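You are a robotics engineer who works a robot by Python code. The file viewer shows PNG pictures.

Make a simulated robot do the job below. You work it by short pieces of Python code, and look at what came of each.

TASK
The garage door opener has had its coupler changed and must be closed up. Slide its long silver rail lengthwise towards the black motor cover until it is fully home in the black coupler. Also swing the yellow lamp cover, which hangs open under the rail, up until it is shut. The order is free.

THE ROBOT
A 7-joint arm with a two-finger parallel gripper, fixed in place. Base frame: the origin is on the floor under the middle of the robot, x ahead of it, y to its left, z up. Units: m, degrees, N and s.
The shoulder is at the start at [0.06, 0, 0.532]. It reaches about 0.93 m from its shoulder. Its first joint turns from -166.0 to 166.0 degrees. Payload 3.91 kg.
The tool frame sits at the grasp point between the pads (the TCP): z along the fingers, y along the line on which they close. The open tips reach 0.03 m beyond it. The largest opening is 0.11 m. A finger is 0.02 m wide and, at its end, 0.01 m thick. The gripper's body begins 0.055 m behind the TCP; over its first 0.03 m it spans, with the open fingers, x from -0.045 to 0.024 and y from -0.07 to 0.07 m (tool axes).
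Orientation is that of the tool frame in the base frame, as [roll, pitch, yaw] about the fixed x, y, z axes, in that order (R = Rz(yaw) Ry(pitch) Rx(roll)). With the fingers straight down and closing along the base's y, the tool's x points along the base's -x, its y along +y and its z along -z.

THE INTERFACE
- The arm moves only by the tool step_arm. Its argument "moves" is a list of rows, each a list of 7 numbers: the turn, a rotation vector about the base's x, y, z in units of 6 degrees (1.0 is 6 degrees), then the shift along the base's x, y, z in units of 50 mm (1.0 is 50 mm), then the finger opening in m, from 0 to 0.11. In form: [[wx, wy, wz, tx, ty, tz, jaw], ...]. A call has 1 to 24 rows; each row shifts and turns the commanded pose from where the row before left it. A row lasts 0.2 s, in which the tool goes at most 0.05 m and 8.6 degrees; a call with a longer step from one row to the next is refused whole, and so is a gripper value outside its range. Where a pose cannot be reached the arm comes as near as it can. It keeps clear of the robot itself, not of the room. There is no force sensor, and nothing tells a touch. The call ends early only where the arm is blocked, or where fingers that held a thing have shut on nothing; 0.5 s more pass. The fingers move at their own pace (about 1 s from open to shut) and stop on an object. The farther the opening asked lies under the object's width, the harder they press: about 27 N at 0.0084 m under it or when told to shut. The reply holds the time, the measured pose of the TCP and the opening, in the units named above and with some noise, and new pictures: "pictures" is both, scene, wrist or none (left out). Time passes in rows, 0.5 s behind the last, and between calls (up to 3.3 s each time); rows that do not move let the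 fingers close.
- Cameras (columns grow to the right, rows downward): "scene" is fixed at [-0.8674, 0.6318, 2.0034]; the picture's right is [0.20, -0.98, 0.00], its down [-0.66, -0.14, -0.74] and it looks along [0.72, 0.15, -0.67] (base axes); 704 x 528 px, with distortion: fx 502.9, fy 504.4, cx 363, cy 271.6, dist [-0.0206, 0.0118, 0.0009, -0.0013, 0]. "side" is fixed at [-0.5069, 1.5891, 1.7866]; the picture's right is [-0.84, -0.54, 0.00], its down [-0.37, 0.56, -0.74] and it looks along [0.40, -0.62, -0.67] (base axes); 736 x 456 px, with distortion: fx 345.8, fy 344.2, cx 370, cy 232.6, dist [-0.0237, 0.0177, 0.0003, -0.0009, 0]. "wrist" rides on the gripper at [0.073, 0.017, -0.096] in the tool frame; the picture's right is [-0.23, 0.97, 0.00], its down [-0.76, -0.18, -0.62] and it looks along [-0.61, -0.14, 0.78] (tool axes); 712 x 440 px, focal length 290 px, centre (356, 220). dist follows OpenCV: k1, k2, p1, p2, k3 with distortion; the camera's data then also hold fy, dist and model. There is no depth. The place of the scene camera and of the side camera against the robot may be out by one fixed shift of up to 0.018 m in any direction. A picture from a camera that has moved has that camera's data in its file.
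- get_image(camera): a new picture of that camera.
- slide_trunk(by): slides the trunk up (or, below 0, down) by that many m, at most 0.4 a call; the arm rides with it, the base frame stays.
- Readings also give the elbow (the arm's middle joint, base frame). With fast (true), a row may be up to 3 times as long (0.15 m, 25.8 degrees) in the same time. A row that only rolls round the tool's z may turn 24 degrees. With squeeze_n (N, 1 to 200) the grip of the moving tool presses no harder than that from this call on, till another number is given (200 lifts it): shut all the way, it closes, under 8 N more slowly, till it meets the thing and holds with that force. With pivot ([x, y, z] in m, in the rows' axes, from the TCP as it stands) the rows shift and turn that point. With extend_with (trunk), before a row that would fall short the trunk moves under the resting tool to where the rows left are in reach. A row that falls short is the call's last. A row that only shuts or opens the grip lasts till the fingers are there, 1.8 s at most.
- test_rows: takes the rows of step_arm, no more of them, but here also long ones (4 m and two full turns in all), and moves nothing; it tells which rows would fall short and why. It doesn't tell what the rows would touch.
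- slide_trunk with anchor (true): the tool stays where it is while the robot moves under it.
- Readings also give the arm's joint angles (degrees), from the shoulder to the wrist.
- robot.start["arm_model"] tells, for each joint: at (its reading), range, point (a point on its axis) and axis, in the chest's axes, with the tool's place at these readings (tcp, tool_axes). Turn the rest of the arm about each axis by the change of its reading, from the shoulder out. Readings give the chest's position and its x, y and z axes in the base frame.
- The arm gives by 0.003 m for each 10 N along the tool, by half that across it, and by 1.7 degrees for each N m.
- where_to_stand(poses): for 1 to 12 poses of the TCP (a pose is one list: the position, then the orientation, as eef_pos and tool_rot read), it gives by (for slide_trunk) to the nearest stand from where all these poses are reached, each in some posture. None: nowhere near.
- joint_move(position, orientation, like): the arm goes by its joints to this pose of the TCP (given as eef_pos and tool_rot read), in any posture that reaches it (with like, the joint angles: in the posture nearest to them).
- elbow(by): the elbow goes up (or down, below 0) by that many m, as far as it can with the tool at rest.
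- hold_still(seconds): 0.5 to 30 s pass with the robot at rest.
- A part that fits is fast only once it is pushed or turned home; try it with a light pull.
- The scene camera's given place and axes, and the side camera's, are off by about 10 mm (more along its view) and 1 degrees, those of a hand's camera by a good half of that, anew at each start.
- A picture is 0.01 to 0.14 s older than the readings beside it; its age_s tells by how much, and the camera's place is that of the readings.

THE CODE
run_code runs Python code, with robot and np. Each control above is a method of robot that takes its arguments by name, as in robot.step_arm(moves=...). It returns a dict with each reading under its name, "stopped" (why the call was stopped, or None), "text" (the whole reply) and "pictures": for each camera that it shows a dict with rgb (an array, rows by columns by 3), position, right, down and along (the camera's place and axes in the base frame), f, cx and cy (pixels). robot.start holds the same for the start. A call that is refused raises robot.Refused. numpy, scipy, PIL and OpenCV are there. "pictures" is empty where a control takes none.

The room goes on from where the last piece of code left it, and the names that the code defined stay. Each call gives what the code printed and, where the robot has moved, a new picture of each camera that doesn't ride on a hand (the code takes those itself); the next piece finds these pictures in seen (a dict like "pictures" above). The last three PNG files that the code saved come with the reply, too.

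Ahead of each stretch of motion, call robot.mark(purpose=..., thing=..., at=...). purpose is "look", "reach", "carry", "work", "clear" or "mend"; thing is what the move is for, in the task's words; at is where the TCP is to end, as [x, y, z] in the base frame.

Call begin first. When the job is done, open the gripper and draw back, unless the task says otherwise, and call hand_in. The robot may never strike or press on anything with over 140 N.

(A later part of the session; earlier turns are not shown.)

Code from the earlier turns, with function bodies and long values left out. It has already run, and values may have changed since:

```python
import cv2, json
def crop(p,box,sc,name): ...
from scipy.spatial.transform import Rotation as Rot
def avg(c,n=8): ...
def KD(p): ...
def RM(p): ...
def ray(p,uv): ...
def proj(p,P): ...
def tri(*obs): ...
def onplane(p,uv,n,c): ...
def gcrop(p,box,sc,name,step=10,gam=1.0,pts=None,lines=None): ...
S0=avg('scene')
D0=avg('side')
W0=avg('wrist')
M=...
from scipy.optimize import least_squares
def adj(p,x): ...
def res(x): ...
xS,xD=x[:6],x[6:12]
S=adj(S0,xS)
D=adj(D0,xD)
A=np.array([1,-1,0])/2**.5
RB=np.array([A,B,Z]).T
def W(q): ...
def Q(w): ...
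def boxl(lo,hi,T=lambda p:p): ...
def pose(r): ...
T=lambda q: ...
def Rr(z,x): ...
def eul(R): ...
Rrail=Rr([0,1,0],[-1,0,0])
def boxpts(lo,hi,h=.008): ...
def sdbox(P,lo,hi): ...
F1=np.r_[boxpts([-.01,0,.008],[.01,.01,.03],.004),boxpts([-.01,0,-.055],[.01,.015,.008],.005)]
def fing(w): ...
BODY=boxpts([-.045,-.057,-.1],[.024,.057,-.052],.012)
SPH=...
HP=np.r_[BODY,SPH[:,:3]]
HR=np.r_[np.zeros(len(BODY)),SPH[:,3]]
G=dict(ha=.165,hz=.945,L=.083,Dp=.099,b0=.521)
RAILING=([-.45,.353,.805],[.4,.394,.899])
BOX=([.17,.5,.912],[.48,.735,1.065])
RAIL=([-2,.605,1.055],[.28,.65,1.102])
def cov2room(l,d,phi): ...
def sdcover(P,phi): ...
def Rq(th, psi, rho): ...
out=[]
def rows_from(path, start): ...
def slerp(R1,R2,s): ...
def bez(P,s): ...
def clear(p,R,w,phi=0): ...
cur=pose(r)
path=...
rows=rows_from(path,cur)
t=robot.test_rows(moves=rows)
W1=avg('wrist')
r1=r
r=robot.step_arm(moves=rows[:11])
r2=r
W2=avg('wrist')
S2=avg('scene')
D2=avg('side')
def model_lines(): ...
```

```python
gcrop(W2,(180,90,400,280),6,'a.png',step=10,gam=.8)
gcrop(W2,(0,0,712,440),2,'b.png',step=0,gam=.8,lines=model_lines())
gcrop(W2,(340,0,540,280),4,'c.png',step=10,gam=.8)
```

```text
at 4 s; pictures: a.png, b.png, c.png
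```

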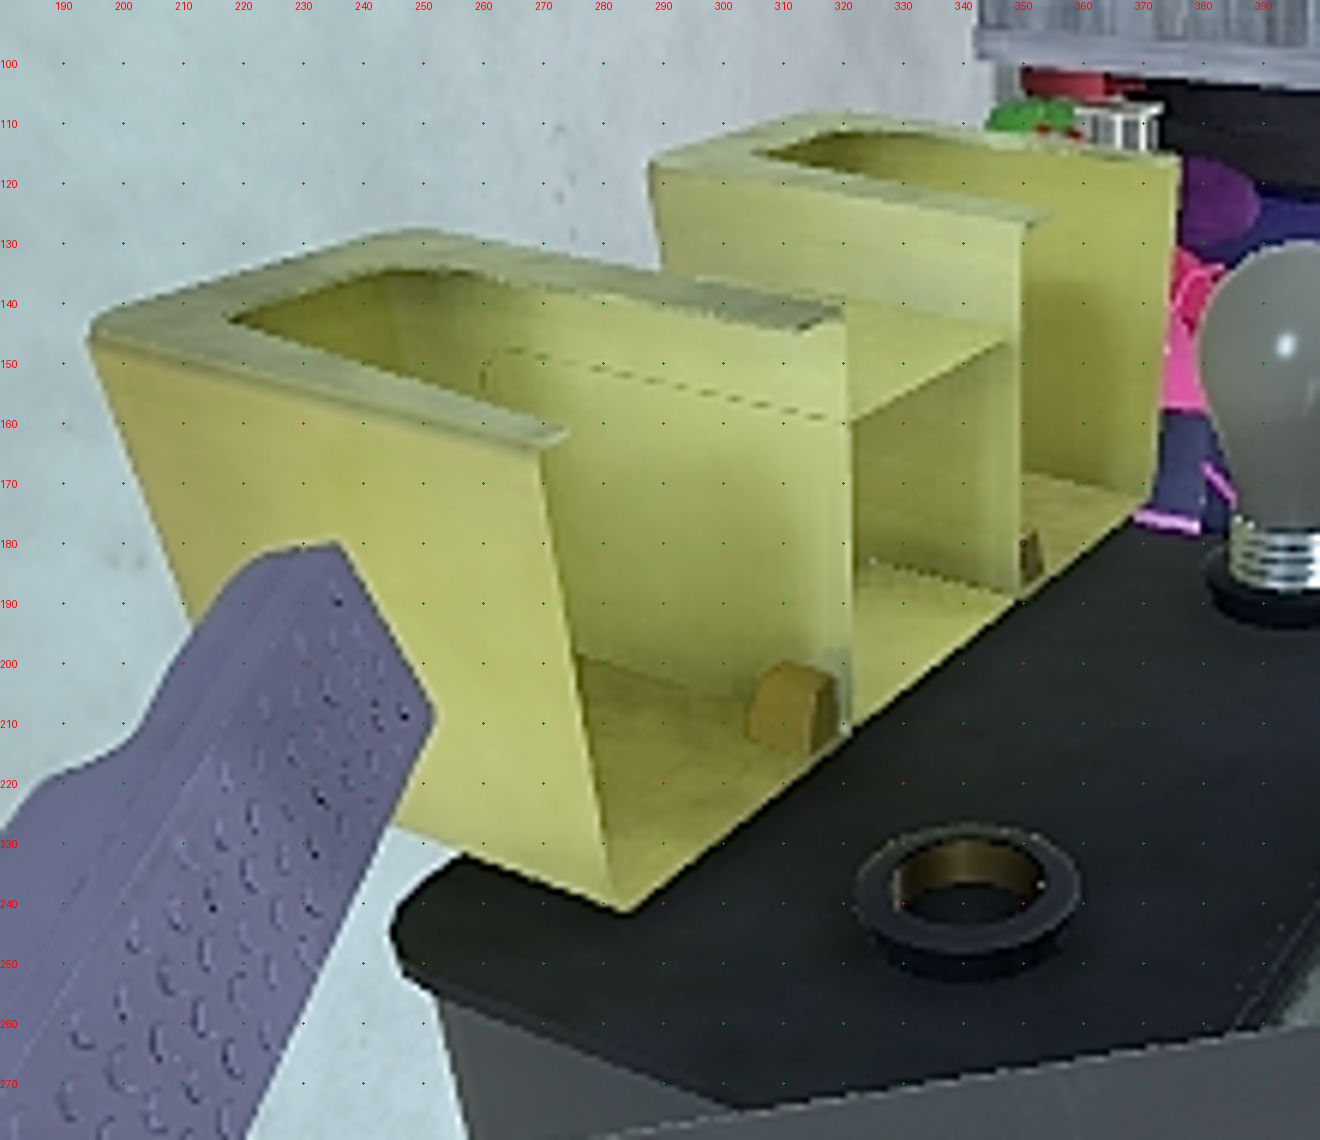

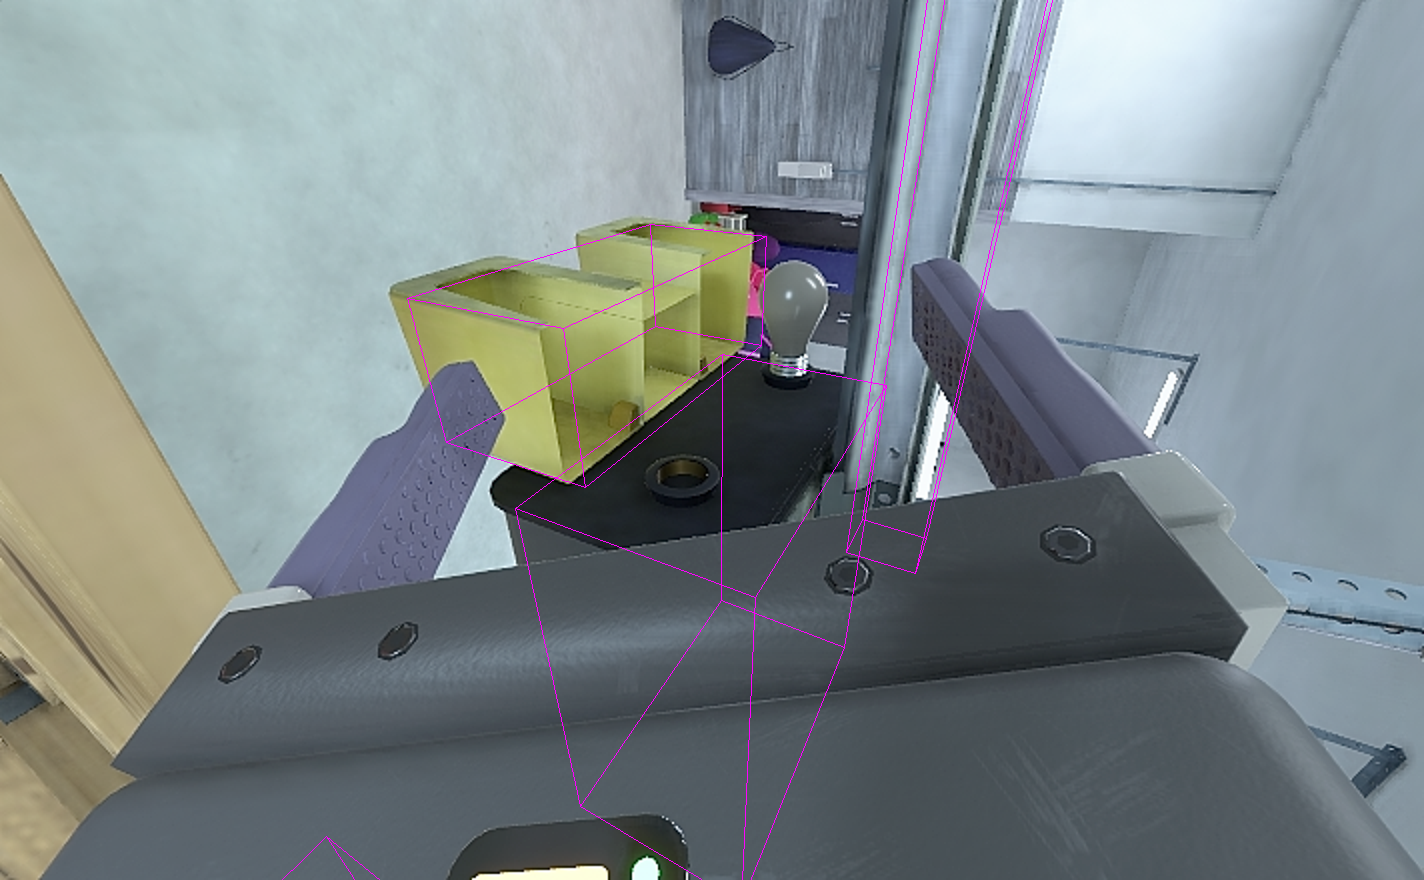

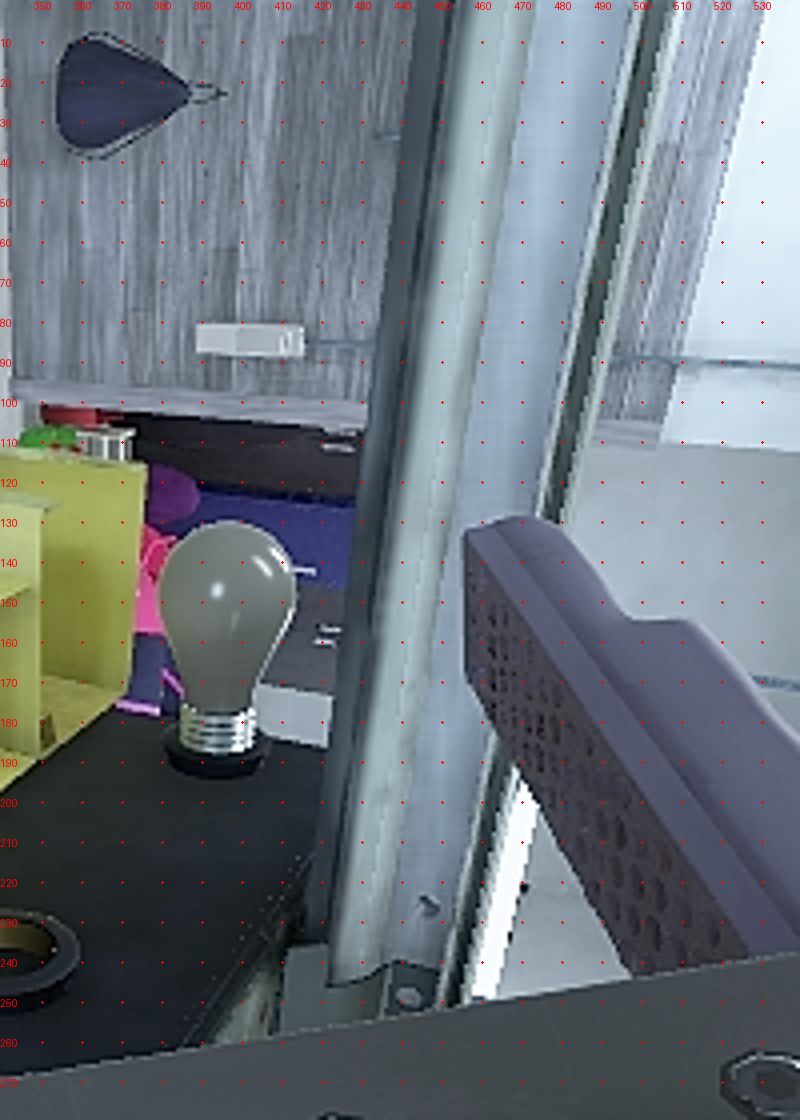

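```python
def tips(r,w=None):
    p,R=pose(r);w=r['opening'] if w is None else w
    return np.array([p+R@[0,s*(w/2+.005),.028] for s in(1,-1)])
gcrop(adj(S2,xS),(545,205,670,280),10,'a.png',gam=.6,pts=tips(r2))
gcrop(adj(D2,xD),(350,85,430,145),14,'b.png',gam=.7,pts=tips(r2))
gcrop(S2,(140,80,300,220),6,'c.png',gam=.7)
print(proj(S,tips(r2)),proj(D,tips(r2)))
```

```text
[[558.5132 225.6937]
 [568.5943 259.832 ]] [[361.375  117.8956]
 [370.8618 135.1632]]
at 4 s; pictures: a.png, b.png, c.png
```

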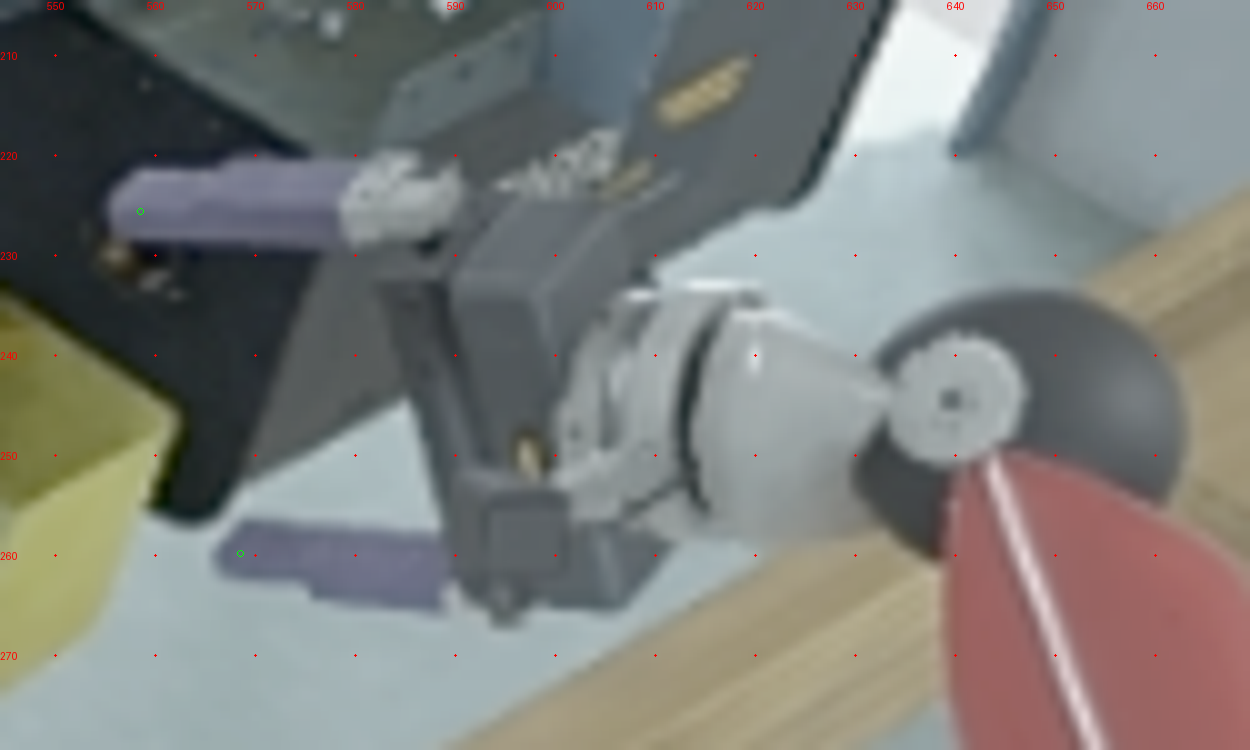

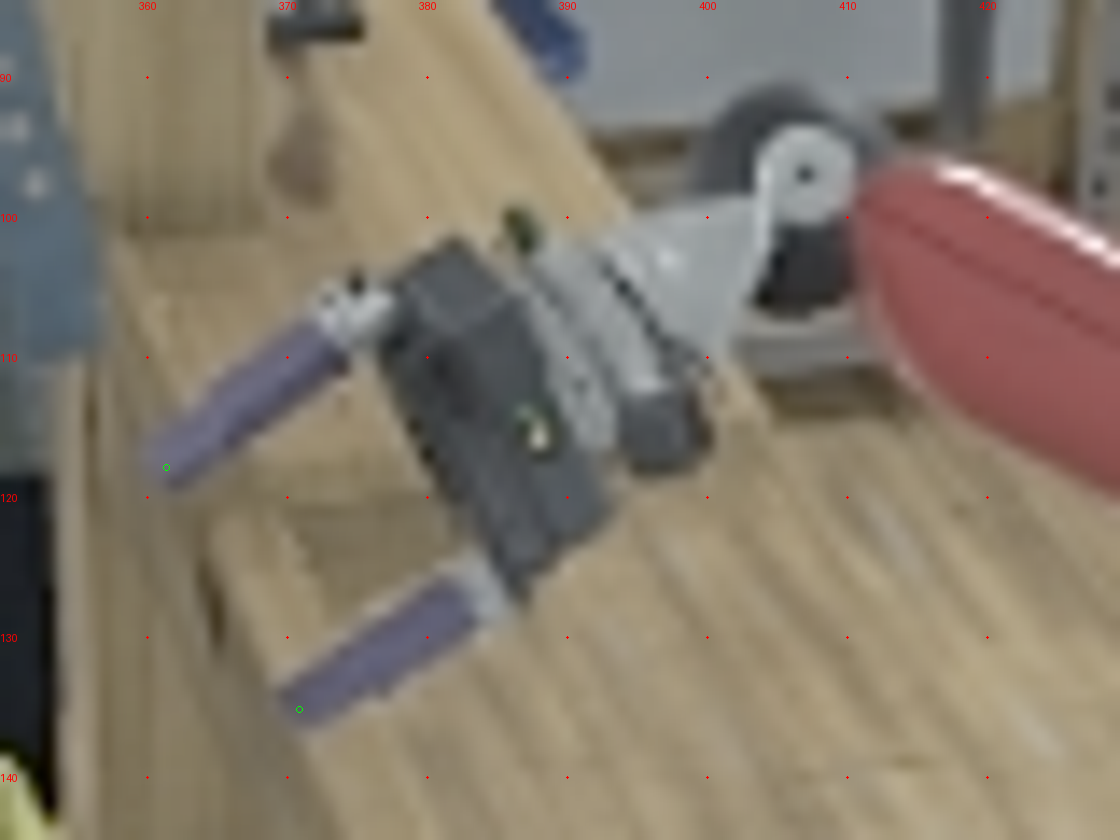

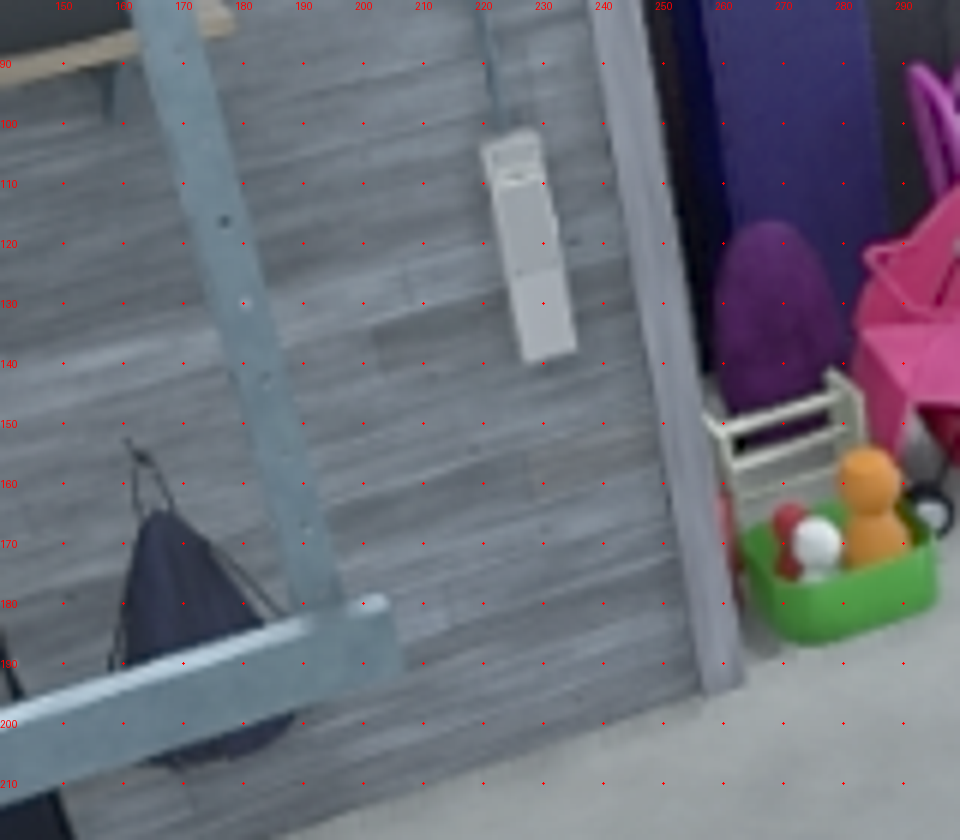

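```python
p0,R0=pose(robot.start)
def he_of(Wp,r):
    p,R=pose(r);return R.T@(Wp['position']-p),R.T@RM(Wp).T
hes=[he_of(W0,robot.start),he_of(W1,r1),he_of(W2,r2)]
het=np.mean([h[0] for h in hes],0);heR=Rot.from_matrix([h[1] for h in hes]).mean().as_matrix();print([h[0] for h in hes])
def wadj(p,x):
    q=dict(p);C=RM(p).T;C2=C@Rot.from_rotvec(x[:3]).as_matrix()
    q['right'],q['down'],q['along']=C2.T;q['position']=p['position']+C@x[3:6];return q
WT=dict(W0);WT['position']=het;WT['right'],WT['down'],WT['along']=heR.T
CAM={'S':S0,'D':D0,'W0':W0,'W1':W1,'W2':W2,'WT':WT}
OB={k:{'S':a,'D':b} for k,(a,b) in M.items() if k not in('tipL','tipR')}
OB['cover hinge near']['W2']=(283,241);OB['cover near bottom tip']['W2']=(195,143.5);OB['socket']['W2']=(340.5,237.5)
OB['socket']['S']=(557.5,228.8)
OB['cover far lobe inner bottom']['W2']=(288,116.5)
OB.update({'cover near top tip':{'S':(545,255.3),'W2':(269,164.5)},'lobe inner top':{'S':(527,241.5),'W2':(320,141)},
'mid near':{'S':(531,240),'W2':(321.5,160)},'mid far':{'S':(516,230),'W2':(347.5,146)},'bulb':{'D':(314.3,137.5),'W2':(396,147.5)},
'strip':{'S':(231,139),'W2':(388.5,84)},'bag':{'S':(165.5,164.5),'W2':(387,22.5)},'wallfoot':{'S':(256.5,195.5),'W2':(342,94)},
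'cap2':{'S':(639.7,244.3),'D':(407,97)}})
FIX=[('S',tips(robot.start)[0],(595.7,317)),('S',tips(robot.start)[1],(636.3,323.5)),('D',tips(robot.start)[1],(398,150.3)),
('S',tips(r2)[0],(557.5,225.3)),('S',tips(r2)[1],(568,259.5)),('D',tips(r2)[0],(361.3,117.7)),('D',tips(r2)[1],(370.7,135)),
('WT',[.01,.055,.03],(455.5,132)),('WT',[-.01,.055,.03],(455.5,169)),('WT',[.01,-.055,.03],(235.5,179.8)),('WT',[-.01,-.055,.03],(252,208.5))]
LN={'railing top far':[('S',(467,352)),('S',(560,297.3)),('S',(630,257)),('W2',(0,86.5)),('W2',(120,295))],
'railing bottom near':[('S',(560,323.5)),('S',(487,369.5)),('W0',(711,41)),('W0',(463,249))]}
L0={'railing top far':[.393,.9],'railing bottom near':[.355,.81]}
def cams(x): return {k:(adj(c,x[:6]) if k=='S' else adj(c,x[6:12]) if k=='D' else wadj(c,x[15:21])) for k,c in CAM.items()}
def BA():
    global C,xS,xD,xW,PT,LP,S,D
    names=list(OB);ln=list(LN);C0=cams(np.r_[xS,xD,np.zeros(9)])
    X0=np.array([tri(*[(C0[c],uv) for c,uv in OB[k].items()])[0] for k in names])
    def res(x):
        C=cams(x);sh=x[12:15];dl=x[21];Lp=x[22:22+2*len(ln)].reshape(-1,2);P=dict(zip(names,x[22+2*len(ln):].reshape(-1,3)))
        r=[x[:3]/.012,(x[3:6]-sh)/.009,x[6:9]/.012,(x[9:12]-sh)/.009,sh/.008,x[15:18]/.008,x[18:21]/.005]
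        for k in names:
            for c,uv in OB[k].items(): r.append((proj(C[c],P[k])[0]-uv)/(1.2 if c[0]=='W' else .7))
        for c,X,uv in FIX: r.append((proj(C[c],X)[0]-uv)/(1.5 if c[0]=='W' else .6))
        for k,l in zip(ln,Lp):
            for c,uv in LN[k]:
                o,d=ray(C[c],uv);n=np.cross(W([1,dl,0]),W([0,*l])-o);r.append([d@n/np.linalg.norm(n)*C[c]['f']/1.])
        r.append(np.cross(P['wristcap']-[.3312,.064,1.0363],[-.1527,.9883,0])/.002)
        r.append(np.cross(P['elbowcap']-[.0115,.0124,.904],[-.1383,.9892,-.0482])/.003)
        r.append([(P['fl1'][2]-P['fl2'][2])/.01,(P['fl1'][2]-P['fl3'][2])/.01,(P['fl2'][2]-P['wallfoot'][2])/.01,(P['box near top'][2]-P['box far top'][2])/.002])
        return np.concatenate(r)
    sol=least_squares(res,np.r_[xS,xD,np.zeros(10),np.ravel([L0[k] for k in ln]),X0.ravel()],loss='soft_l1',x_scale='jac',max_nfev=60)
    x=sol.x;C=cams(x);xS,xD,xW=x[:6],x[6:12],x[15:21];S,D=C['S'],C['D']
    print('cost',sol.cost,'dl',np.degrees(x[21]),'S',np.degrees(xS[:3]),xS[3:],'D',np.degrees(xD[:3]),xD[3:],'W',np.degrees(xW[:3]),xW[3:])
    LP=dict(zip(ln,x[22:22+2*len(ln)].reshape(-1,2)));PT=dict(zip(names,Q(x[22+2*len(ln):].reshape(-1,3))))
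    print(LP)
    for k in names: print(k,PT[k],[np.round(proj(C[c],W(PT[k]))[0]-uv,1).tolist() for c,uv in OB[k].items()])
BA()
def bzray(c,uv):
    o,d=ray(c,uv);o=Q(o);d=Q(d);return [(b,round(o[2]+d[2]/d[1]*(b-o[1]),4)) for b in(.6,.615,.63,.645)]
for u in[445,452,457,473,498,501,507,510]: print(u,bzray(C['W2'],(u,1)))
for uv in[(480,217),(480,226),(480,229),(480,233),(480,236.5)]: print(uv,bzray(S,uv))
```

```text
[array([ 0.0726,  0.0156, -0.0944]), array([ 0.0715,  0.0149, -0.0948]), array([ 0.0712,  0.0141, -0.0958])]
cost 13.822796387139814 dl 0.02403988668360507 S [ 0.0271  0.2709 -0.1701] [ 0.0061 -0.0043 -0.026 ] D [ 0.1986 -0.2427  0.0139] [-0.0056 -0.0016 -0.0027] W [-0.1994  0.4306 -0.0399] [ 0.0068  0.0022 -0.0033]
{'railing top far': array([0.4003, 0.8825]), 'railing bottom near': array([0.362, 0.808])}
box near top [0.1785 0.5    1.0456] [[-0.0, 0.2], [-0.2, -0.3]]
box far top [0.1752 0.7306 1.0456] [[-0.0, 0.1], [-0.0, -0.2]]
socket [0.1656 0.5524 0.993 ] [[0.8, 0.2], [-0.5, 0.1], [0.1, -0.4]]
cover hinge near [0.1675 0.5218 0.9426] [[0.1, 0.1], [-0.2, -0.2], [-0.0, -0.1]]
cover near bottom tip [0.0801 0.5212 0.8462] [[-0.4, 0.2], [0.5, -0.1], [0.2, 0.2]]
cover far bottom tip [0.0813 0.7399 0.8443] [[-0.0, 0.1], [-0.1, -0.1]]
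cover far lobe inner bottom [0.0787 0.6645 0.8479] [[-0.5, 0.2], [0.1, -0.6], [-0.1, 0.3]]
rail end top far [0.2326 0.6419 1.0992] [[0.0, -0.1], [0.1, 0.2]]
rail end top near [0.2311 0.614  1.0985] [[0.0, -0.3], [0.2, 0.4]]
switch [-0.2709  0.6696  1.0886] [[0.0, -0.0], [0.0, 0.0]]
wristcap [0.1596 0.3017 1.0366] [[-0.1, 0.2], [0.2, -0.1]]
knot [-0.3782  0.3869  0.9042] [[-0.0, 0.1], [-0.1, -0.1]]
post1 [-0.4433  0.4009  0.8986] [[-0.0, 0.0], [-0.0, -0.0]]
post2 [-0.4403  0.3147  0.8964] [[0.0, -0.1], [0.1, 0.2]]
elbowcap [-0.0359  0.0473  0.9029] [[0.0, 0.1], [0.5, 0.4]]
fl1 [ 4.1356  4.0892 -1.3262] [[0.4, -0.1], [-0.2, 0.7]]
fl2 [ 3.9348  1.8617 -1.328 ] [[-0.2, -0.1], [0.3, -0.2]]
pillow [ 3.6664  4.5671 -1.2665] [[-0.0, 0.3], [-0.1, -0.3]]
shelfdot [0.4939 0.3204 0.9241] [[-0.0, 0.0], [-0.0, -0.0]]
fl3 [ 3.9373  4.6256 -1.3263] [[-0.0, 0.0], [-0.0, -0.1]]
cover near top tip [0.0859 0.5207 0.9414] [[0.0, 0.4], [0.3, 0.1]]
lobe inner top [0.0832 0.596  0.9457] [[-0.1, 0.7], [0.5, 0.2]]
mid near [0.1047 0.5978 0.9443] [[0.0, -0.0], [-0.0, -0.0]]
mid far [0.1072 0.6656 0.94  ] [[-0.0, 0.0], [0.0, 0.0]]
bulb [0.1127 0.7054 0.9927] [[0.1, 0.4], [0.2, 0.1]]
strip [ 0.4304  4.6027 -0.5555] [[0.0, -0.1], [-0.2, -0.1]]
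bag [-0.2912  4.5267 -0.5848] [[-0.0, 0.0], [0.2, 0.1]]
wallfoot [ 0.6037  4.6104 -1.3283] [[0.1, -0.1], [-0.2, -0.4]]
cap2 [0.0568 0.2613 1.1795] [[-0.0, 0.2], [-0.1, -0.3]]
445 [(0.6, np.float64(1.0585)), (0.615, np.float64(1.055)), (0.63, np.float64(1.0514)), (0.645, np.float64(1.0478))]
452 [(0.6, np.float64(1.0635)), (0.615, np.float64(1.0603)), (0.63, np.float64(1.057)), (0.645, np.float64(1.0537))]
457 [(0.6, np.float64(1.0671)), (0.615, np.float64(1.064)), (0.63, np.float64(1.0609)), (0.645, np.float64(1.0578))]
473 [(0.6, np.float64(1.0781)), (0.615, np.float64(1.0756)), (0.63, np.float64(1.0731)), (0.645, np.float64(1.0707))]
498 [(0.6, np.float64(1.0944)), (0.615, np.float64(1.0929)), (0.63, np.float64(1.0913)), (0.645, np.float64(1.0898))]
501 [(0.6, np.float64(1.0963)), (0.615, np.float64(1.0949)), (0.63, np.float64(1.0935)), (0.645, np.float64(1.092))]
507 [(0.6, np.float64(1.1)), (0.615, np.float64(1.0988)), (0.63, np.float64(1.0976)), (0.645, np.float64(1.0964))]
510 [(0.6, np.float64(1.1019)), (0.615, np.float64(1.1008)), (0.63, np.float64(1.0997)), (0.645, np.float64(1.0986))]
(480, 217) [(0.6, np.float64(1.1431)), (0.615, np.float64(1.1267)), (0.63, np.float64(1.1104)), (0.645, np.float64(1.094))]
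(480, 226) [(0.6, np.float64(1.1087)), (0.615, np.float64(1.0917)), (0.63, np.float64(1.0747)), (0.645, np.float64(1.0576))]
(480, 229) [(0.6, np.float64(1.097)), (0.615, np.float64(1.0797)), (0.63, np.float64(1.0625)), (0.645, np.float64(1.0452))]
(480, 233) [(0.6, np.float64(1.0811)), (0.615, np.float64(1.0635)), (0.63, np.float64(1.0459)), (0.645, np.float64(1.0284))]
(480, 236.5) [(0.6, np.float64(1.067)), (0.615, np.float64(1.0491)), (0.63, np.float64(1.0313)), (0.645, np.float64(1.0134))]
at 4 s; pictures: none, as the robot has not moved
```

```python
cmd=path[10][:2]
q0=Q(cmd[0]);ss=[.13,.27,.41,.55,.68,.79,.88,.95,1]
path2=[(W(bez([q0,[.025,.49,1.078],[.015,.54,1.076],[.015,.623,1.076]],s)),slerp(cmd[1],Rrail,min(1,s/.68)),.11-.03*s) for s in ss]
for p,R,j in path2: print(Q(p),clear(p,R,j))
rows=rows_from(path2,cmd)
t=robot.test_rows(moves=rows+[[0,0,0,*[float(v) for v in A*.4],.08]]*4);print(t['text'])
if t['text'].startswith('every'):
    robot.mark(purpose='reach',thing='long silver rail',at=[float(v) for v in path2[-1][0]])
    r=robot.step_arm(moves=rows);print(r['text']);r3=r;cmd=path2[-1][:2]
    W3=avg('wrist');S3=avg('scene');D3=avg('side')
    print(Q(r['eef_pos']),Q(r['elbow']))
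    gcrop(wadj(W3,xW),(0,0,712,440),2,'a.png',step=20,gam=.8,lines=boxl([-.06,.612,1.053],[.16,.642,1.099],W))
    gcrop(adj(S3,xS),(450,160,610,290),8,'b.png',gam=.7,pts=tips(r3))
```

```text
[0.0448 0.456  1.0696] [0.1126 0.1139 0.0987 0.0833]
[0.0352 0.479  1.0727] [0.124  0.1088 0.0825 0.0754]
[0.0277 0.5027 1.0747] [0.1297 0.1042 0.0652 0.0789]
[0.0221 0.5275 1.0757] [0.1311 0.1028 0.0467 0.0839]
[0.0184 0.5522 1.0761] [0.1334 0.1066 0.0296 0.0791]
[0.0164 0.5747 1.0761] [0.1341 0.1086 0.0173 0.0769]
[0.0155 0.5945 1.0761] [0.1341 0.1095 0.0159 0.0771]
[0.0151 0.6108 1.076 ] [0.1344 0.1099 0.0148 0.0772]
[0.015 0.623 1.076] [0.1356 0.11   0.014  0.0772]
every row is in reach
t: 7.4
eef_pos: [0.4497, 0.428, 1.078]
tool_rot: [90.0, -0.1, 135.1]
opening: 0.0803
joint angles: [38.1, -7.2, 78.5, 85.4, 41.9, 7.3, 55.6]
elbow: [0.0534, 0.0535, 1.0062]
joints allow a turn about the tool's z of: [90.0, -290.0]
trunk travel left (down, up): [-0.187, 0.003]
chest position: [0.0001, 0.0009, 0.6331]
chest axes: [[1.0, 0.0, -0.0005], [0.0, 1.0, -0.0025], [0.0005, 0.0025, 1.0]]
[0.0153 0.6206 1.078 ] [-0.0001  0.0756  1.0062]
at 7 s; pictures: scene, side, a.png, b.png
```

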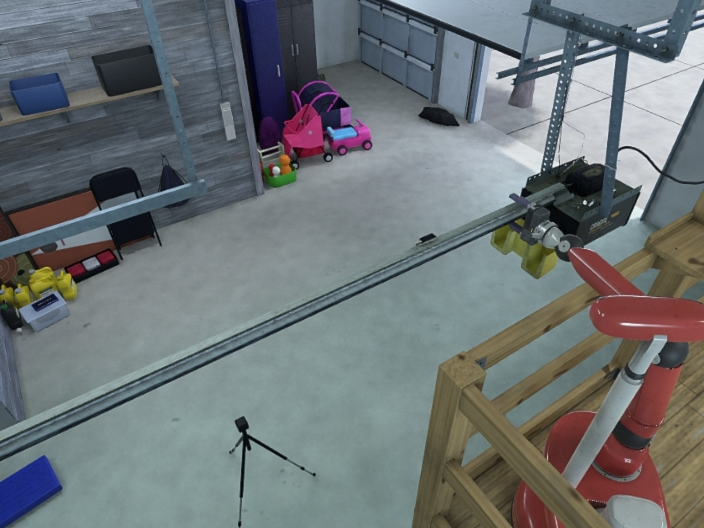

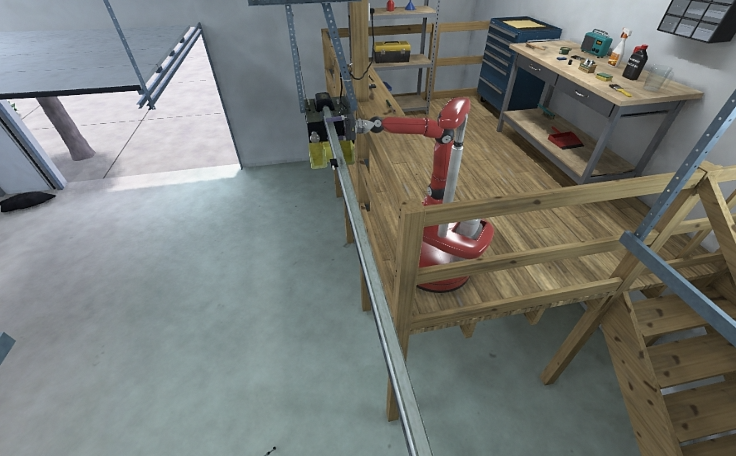

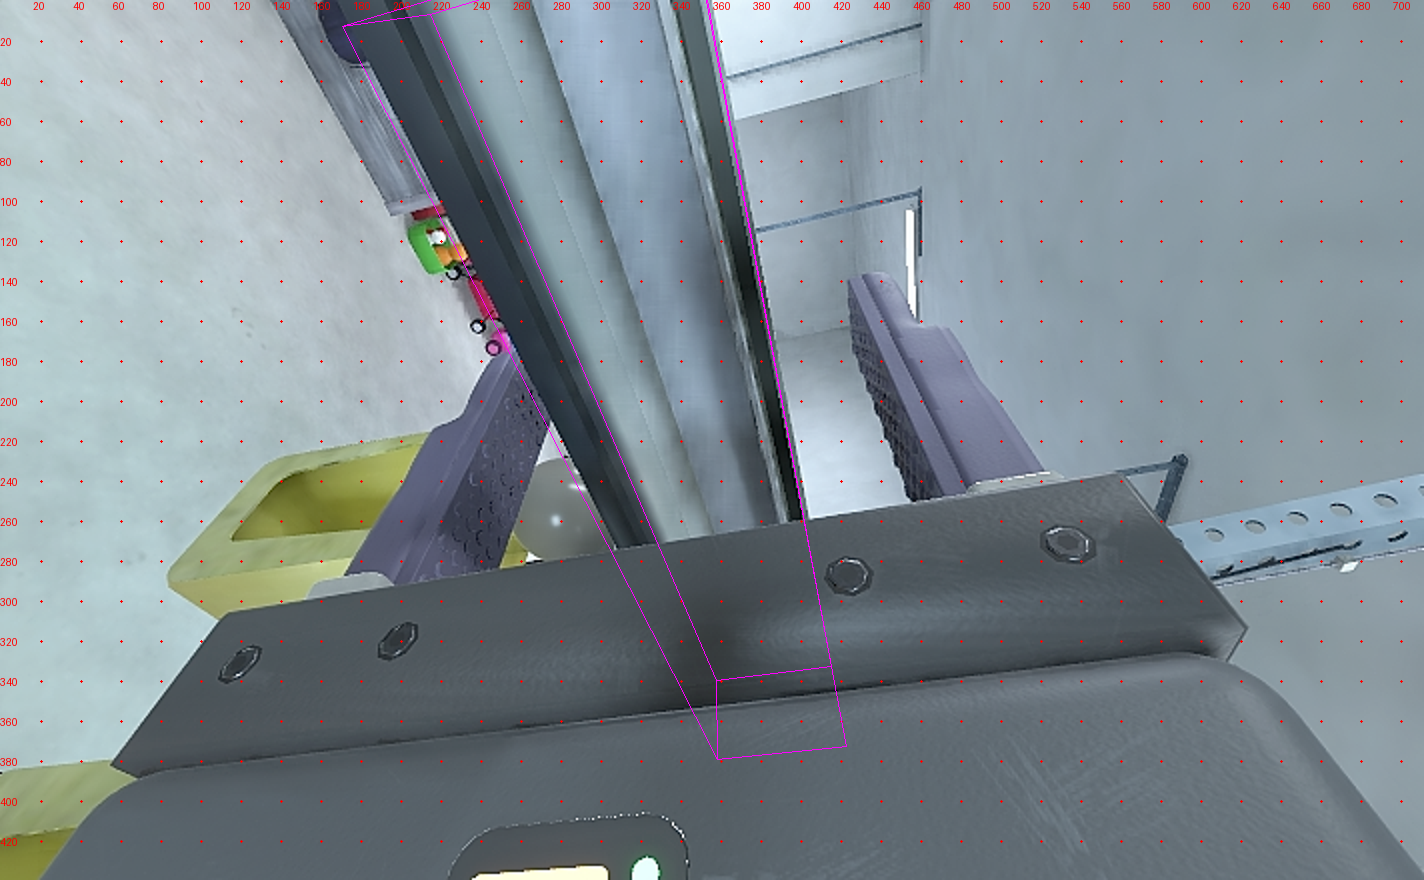

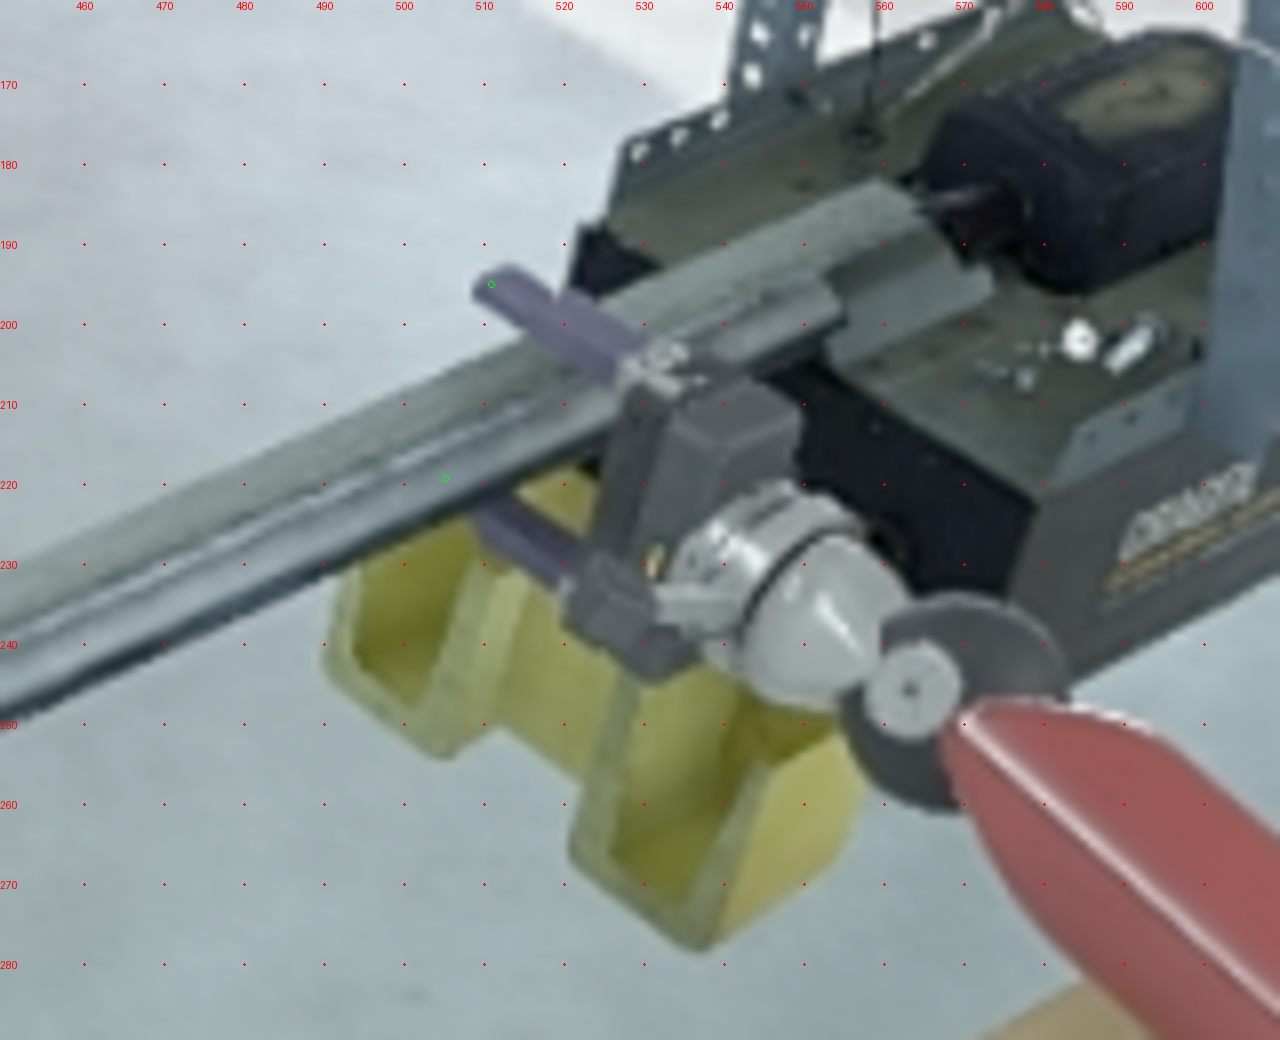

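```python
def row(dq,j): return [0,0,0,*[float(v) for v in W(dq)/.05],j]
robot.mark(purpose='work',thing='long silver rail',at=[float(v) for v in W([.045,.623,1.074])])
rows=[row([0,.001,-.002],.06),row([0,0,0],0.0)]+[row([d,0,0],0.0) for d in(.002,.004,.004,.004,.004,.003,.003)]
r=robot.step_arm(moves=rows);print(r['text']);r4=r
cmd=(cmd[0]+W([.024,.001,-.002]),cmd[1])
W4=avg('wrist');S4=avg('scene');D4=avg('side')
print(Q(r['eef_pos']),Q(cmd[0]))
def railshift(Sx):
    g=lambda p:cv2.resize(p['rgb'][220:252,405:460].mean(2).astype(np.float32),None,fx=10,fy=10,interpolation=cv2.INTER_CUBIC)
    t=g(S0)[100:250,100:320];m=cv2.matchTemplate(g(Sx),t,cv2.TM_CCOEFF_NORMED);_,v,_,l=cv2.minMaxLoc(m)
    d=(np.array(l)-100)/10;e=proj(S,W([-.27,.665,1.089]))[0]-proj(S,W([-.29,.665,1.089]))[0]
    return round(float(d@e/(e@e)*.02),4),d,v
print(railshift(S3),railshift(S4))
gcrop(W4,(0,0,712,440),2,'a.png',step=0,gam=.8)
gcrop(S4,(530,160,610,220),14,'b.png',gam=.55)
```

```text
t: 9.9
eef_pos: [0.4619, 0.4183, 1.078]
tool_rot: [90.0, 0.0, 135.7]
opening: 0.0439
joint angles: [33.1, -4.2, 74.2, 85.5, 41.8, 6.9, 52.6]
elbow: [0.0634, 0.0419, 1.0068]
joints allow a turn about the tool's z of: [140.0, -260.0]
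trunk travel left (down, up): [-0.187, 0.003]
chest position: [-0.0007, 0.0027, 0.633]
chest axes: [[1.0, 0.0, 0.0011], [0.0, 1.0, -0.0045], [-0.0011, 0.0045, 1.0]]
[0.0308 0.6224 1.078 ] [0.039 0.624 1.074]
(0.0, array([0., 0.]), 0.9999697804450989) (0.0145, array([ 4. , -1.7]), 0.9883528351783752)
at 10 s; pictures: scene, side, a.png, b.png
```

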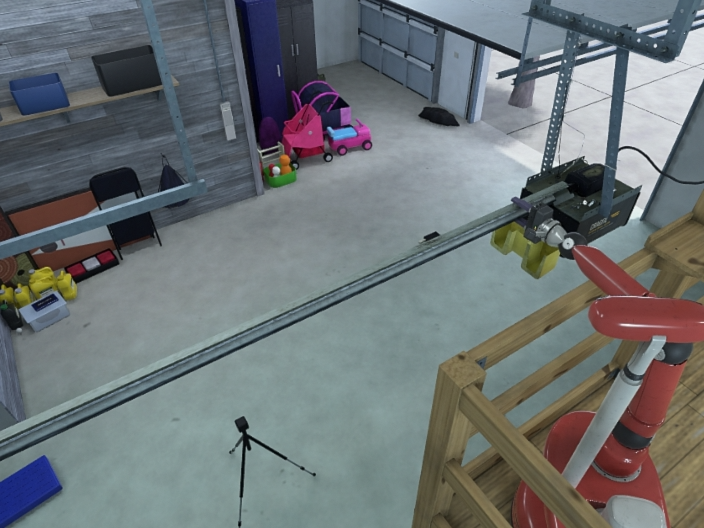

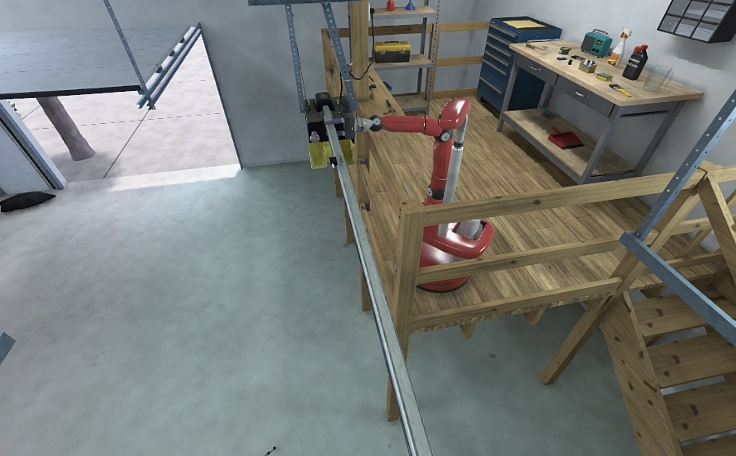

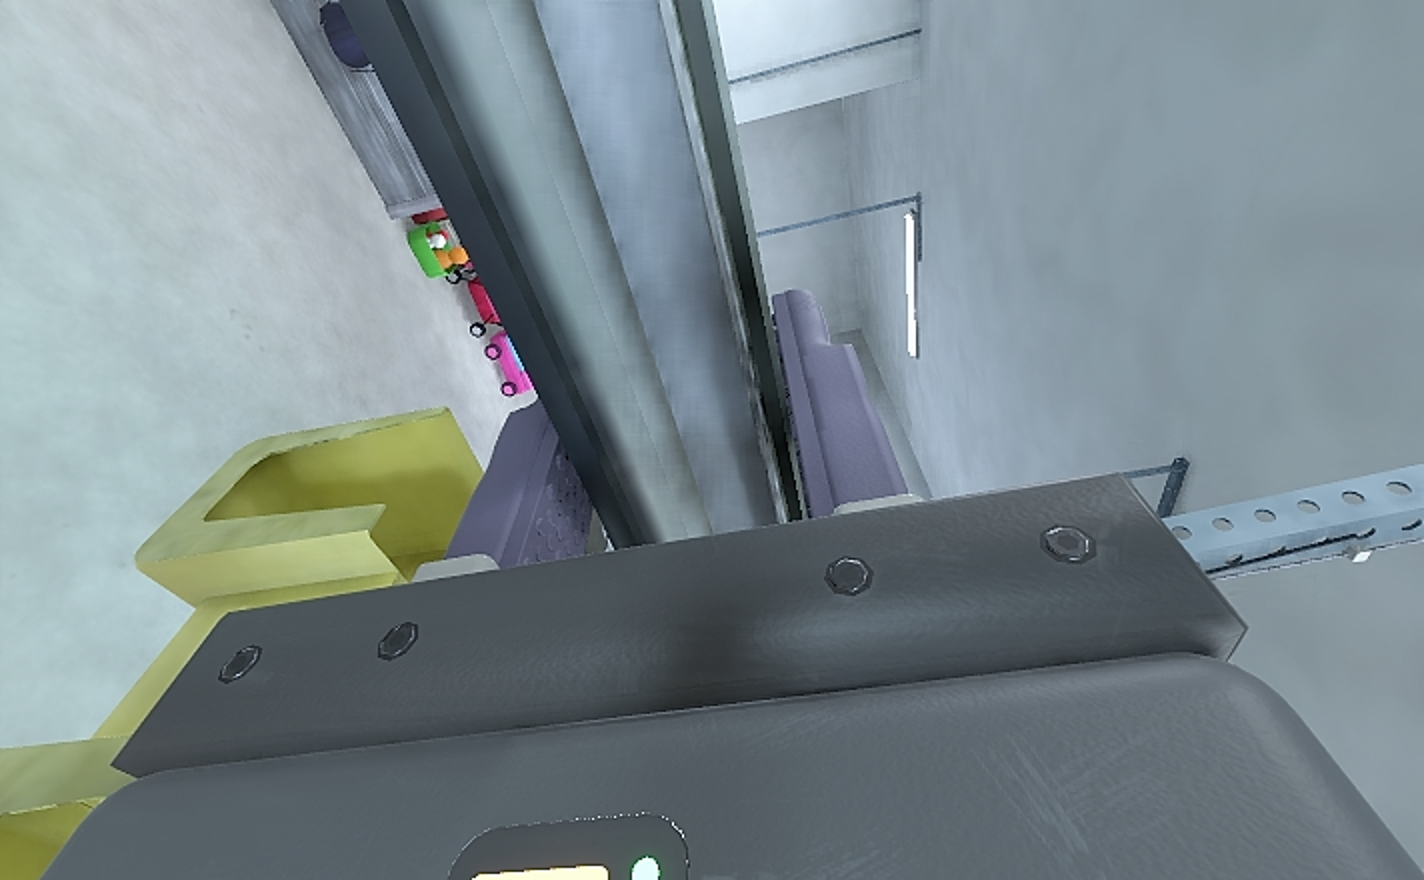

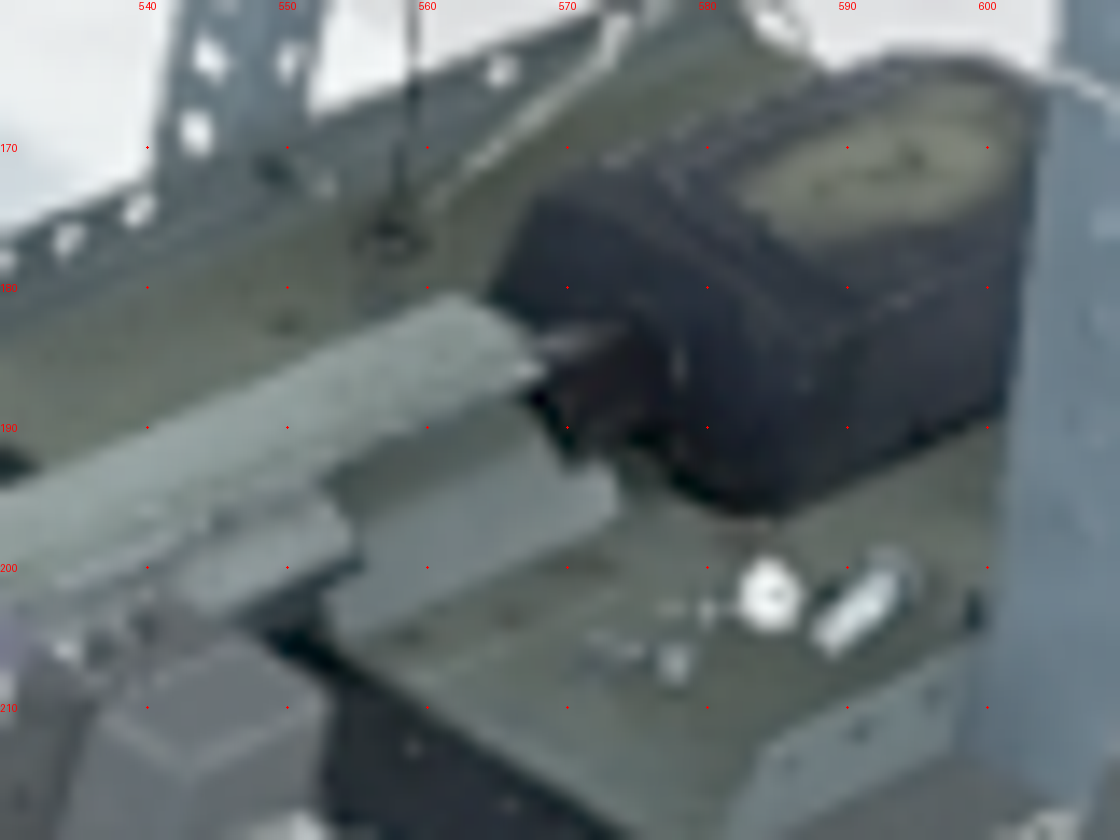

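```python
robot.mark(purpose='work',thing='long silver rail',at=[float(v) for v in W([.045,.624,1.075])])
r=robot.step_arm(moves=[row([.003,0,.0005],0.0)]*2);print(r['text']);r5=r
cmd=(cmd[0]+W([.006,0,.001]),cmd[1])
W5=avg('wrist');S5=avg('scene')
print(Q(r['eef_pos']),Q(cmd[0]),railshift(S5))
gcrop(S5,(530,160,610,220),14,'b.png',gam=.55)
```

```text
t: 10.7
eef_pos: [0.4651, 0.4155, 1.0774]
tool_rot: [90.0, 0.0, 135.8]
opening: 0.0439
joint angles: [31.4, -3.5, 72.5, 85.4, 42.4, 7.0, 51.4]
elbow: [0.0671, 0.0364, 1.0043]
joints allow a turn about the tool's z of: [150.0, -250.0]
trunk travel left (down, up): [-0.187, 0.003]
chest position: [-0.0008, 0.0026, 0.6329]
chest axes: [[1.0, 0.0002, 0.0012], [-0.0002, 1.0, -0.0044], [-0.0012, 0.0044, 1.0]]
[0.0351 0.6227 1.0774] [0.045 0.624 1.075] (0.0197, array([ 5.4, -2.4]), 0.9870686531066895)
at 11 s; pictures: scene, side, b.png
```

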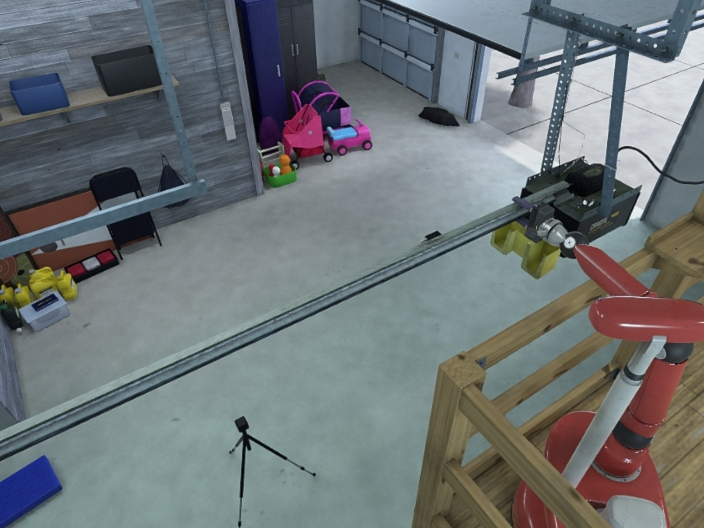

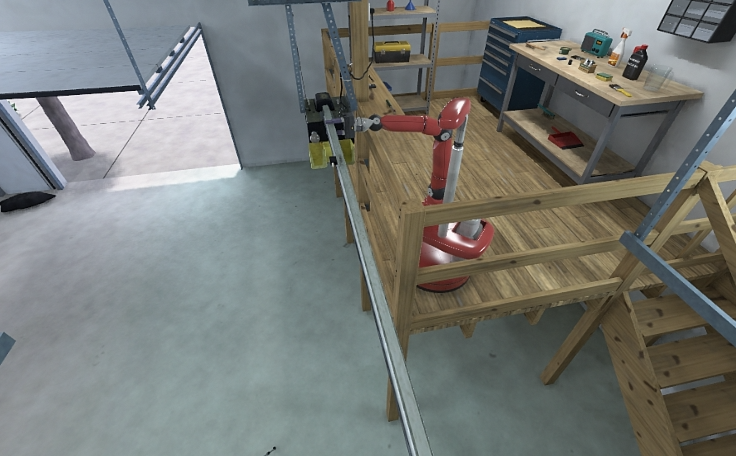

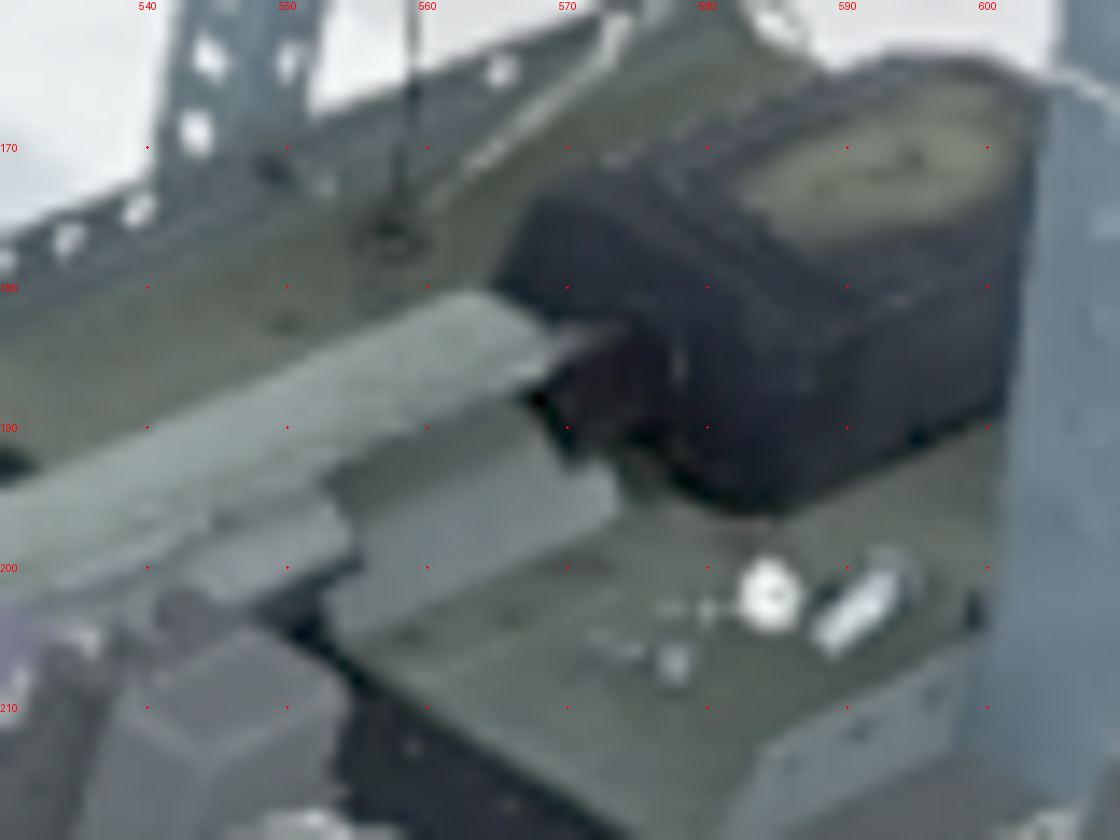

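```python
robot.mark(purpose='work',thing='long silver rail',at=[float(v) for v in W([.055,.624,1.075])])
r=robot.step_arm(moves=[row([d,0,0],0.0) for d in(.003,.004,.003)]);print(r['text']);r6=r
cmd=(cmd[0]+W([.01,0,0]),cmd[1])
W6=avg('wrist');S6=avg('scene')
print(Q(r['eef_pos']),Q(cmd[0]),railshift(S6))
gcrop(S6,(530,160,610,220),14,'b.png',gam=.55)
```

```text
t: 11.7
eef_pos: [0.4698, 0.4086, 1.0784]
tool_rot: [90.0, 0.0, 136.0]
opening: 0.0441
joint angles: [27.9, -2.6, 68.7, 85.4, 45.1, 7.3, 47.8]
elbow: [0.0746, 0.0328, 1.0067]
joints allow a turn about the tool's z of: [150.0, -240.0]
trunk travel left (down, up): [-0.187, 0.003]
chest position: [-0.001, 0.0026, 0.633]
chest axes: [[1.0, 0.0002, 0.0016], [-0.0002, 1.0, -0.0043], [-0.0016, 0.0043, 1.0]]
[0.0433 0.6211 1.0784] [0.055 0.624 1.075] (0.028, array([ 7.7, -3.4]), 0.988055944442749)
at 12 s; pictures: scene, side, b.png
```

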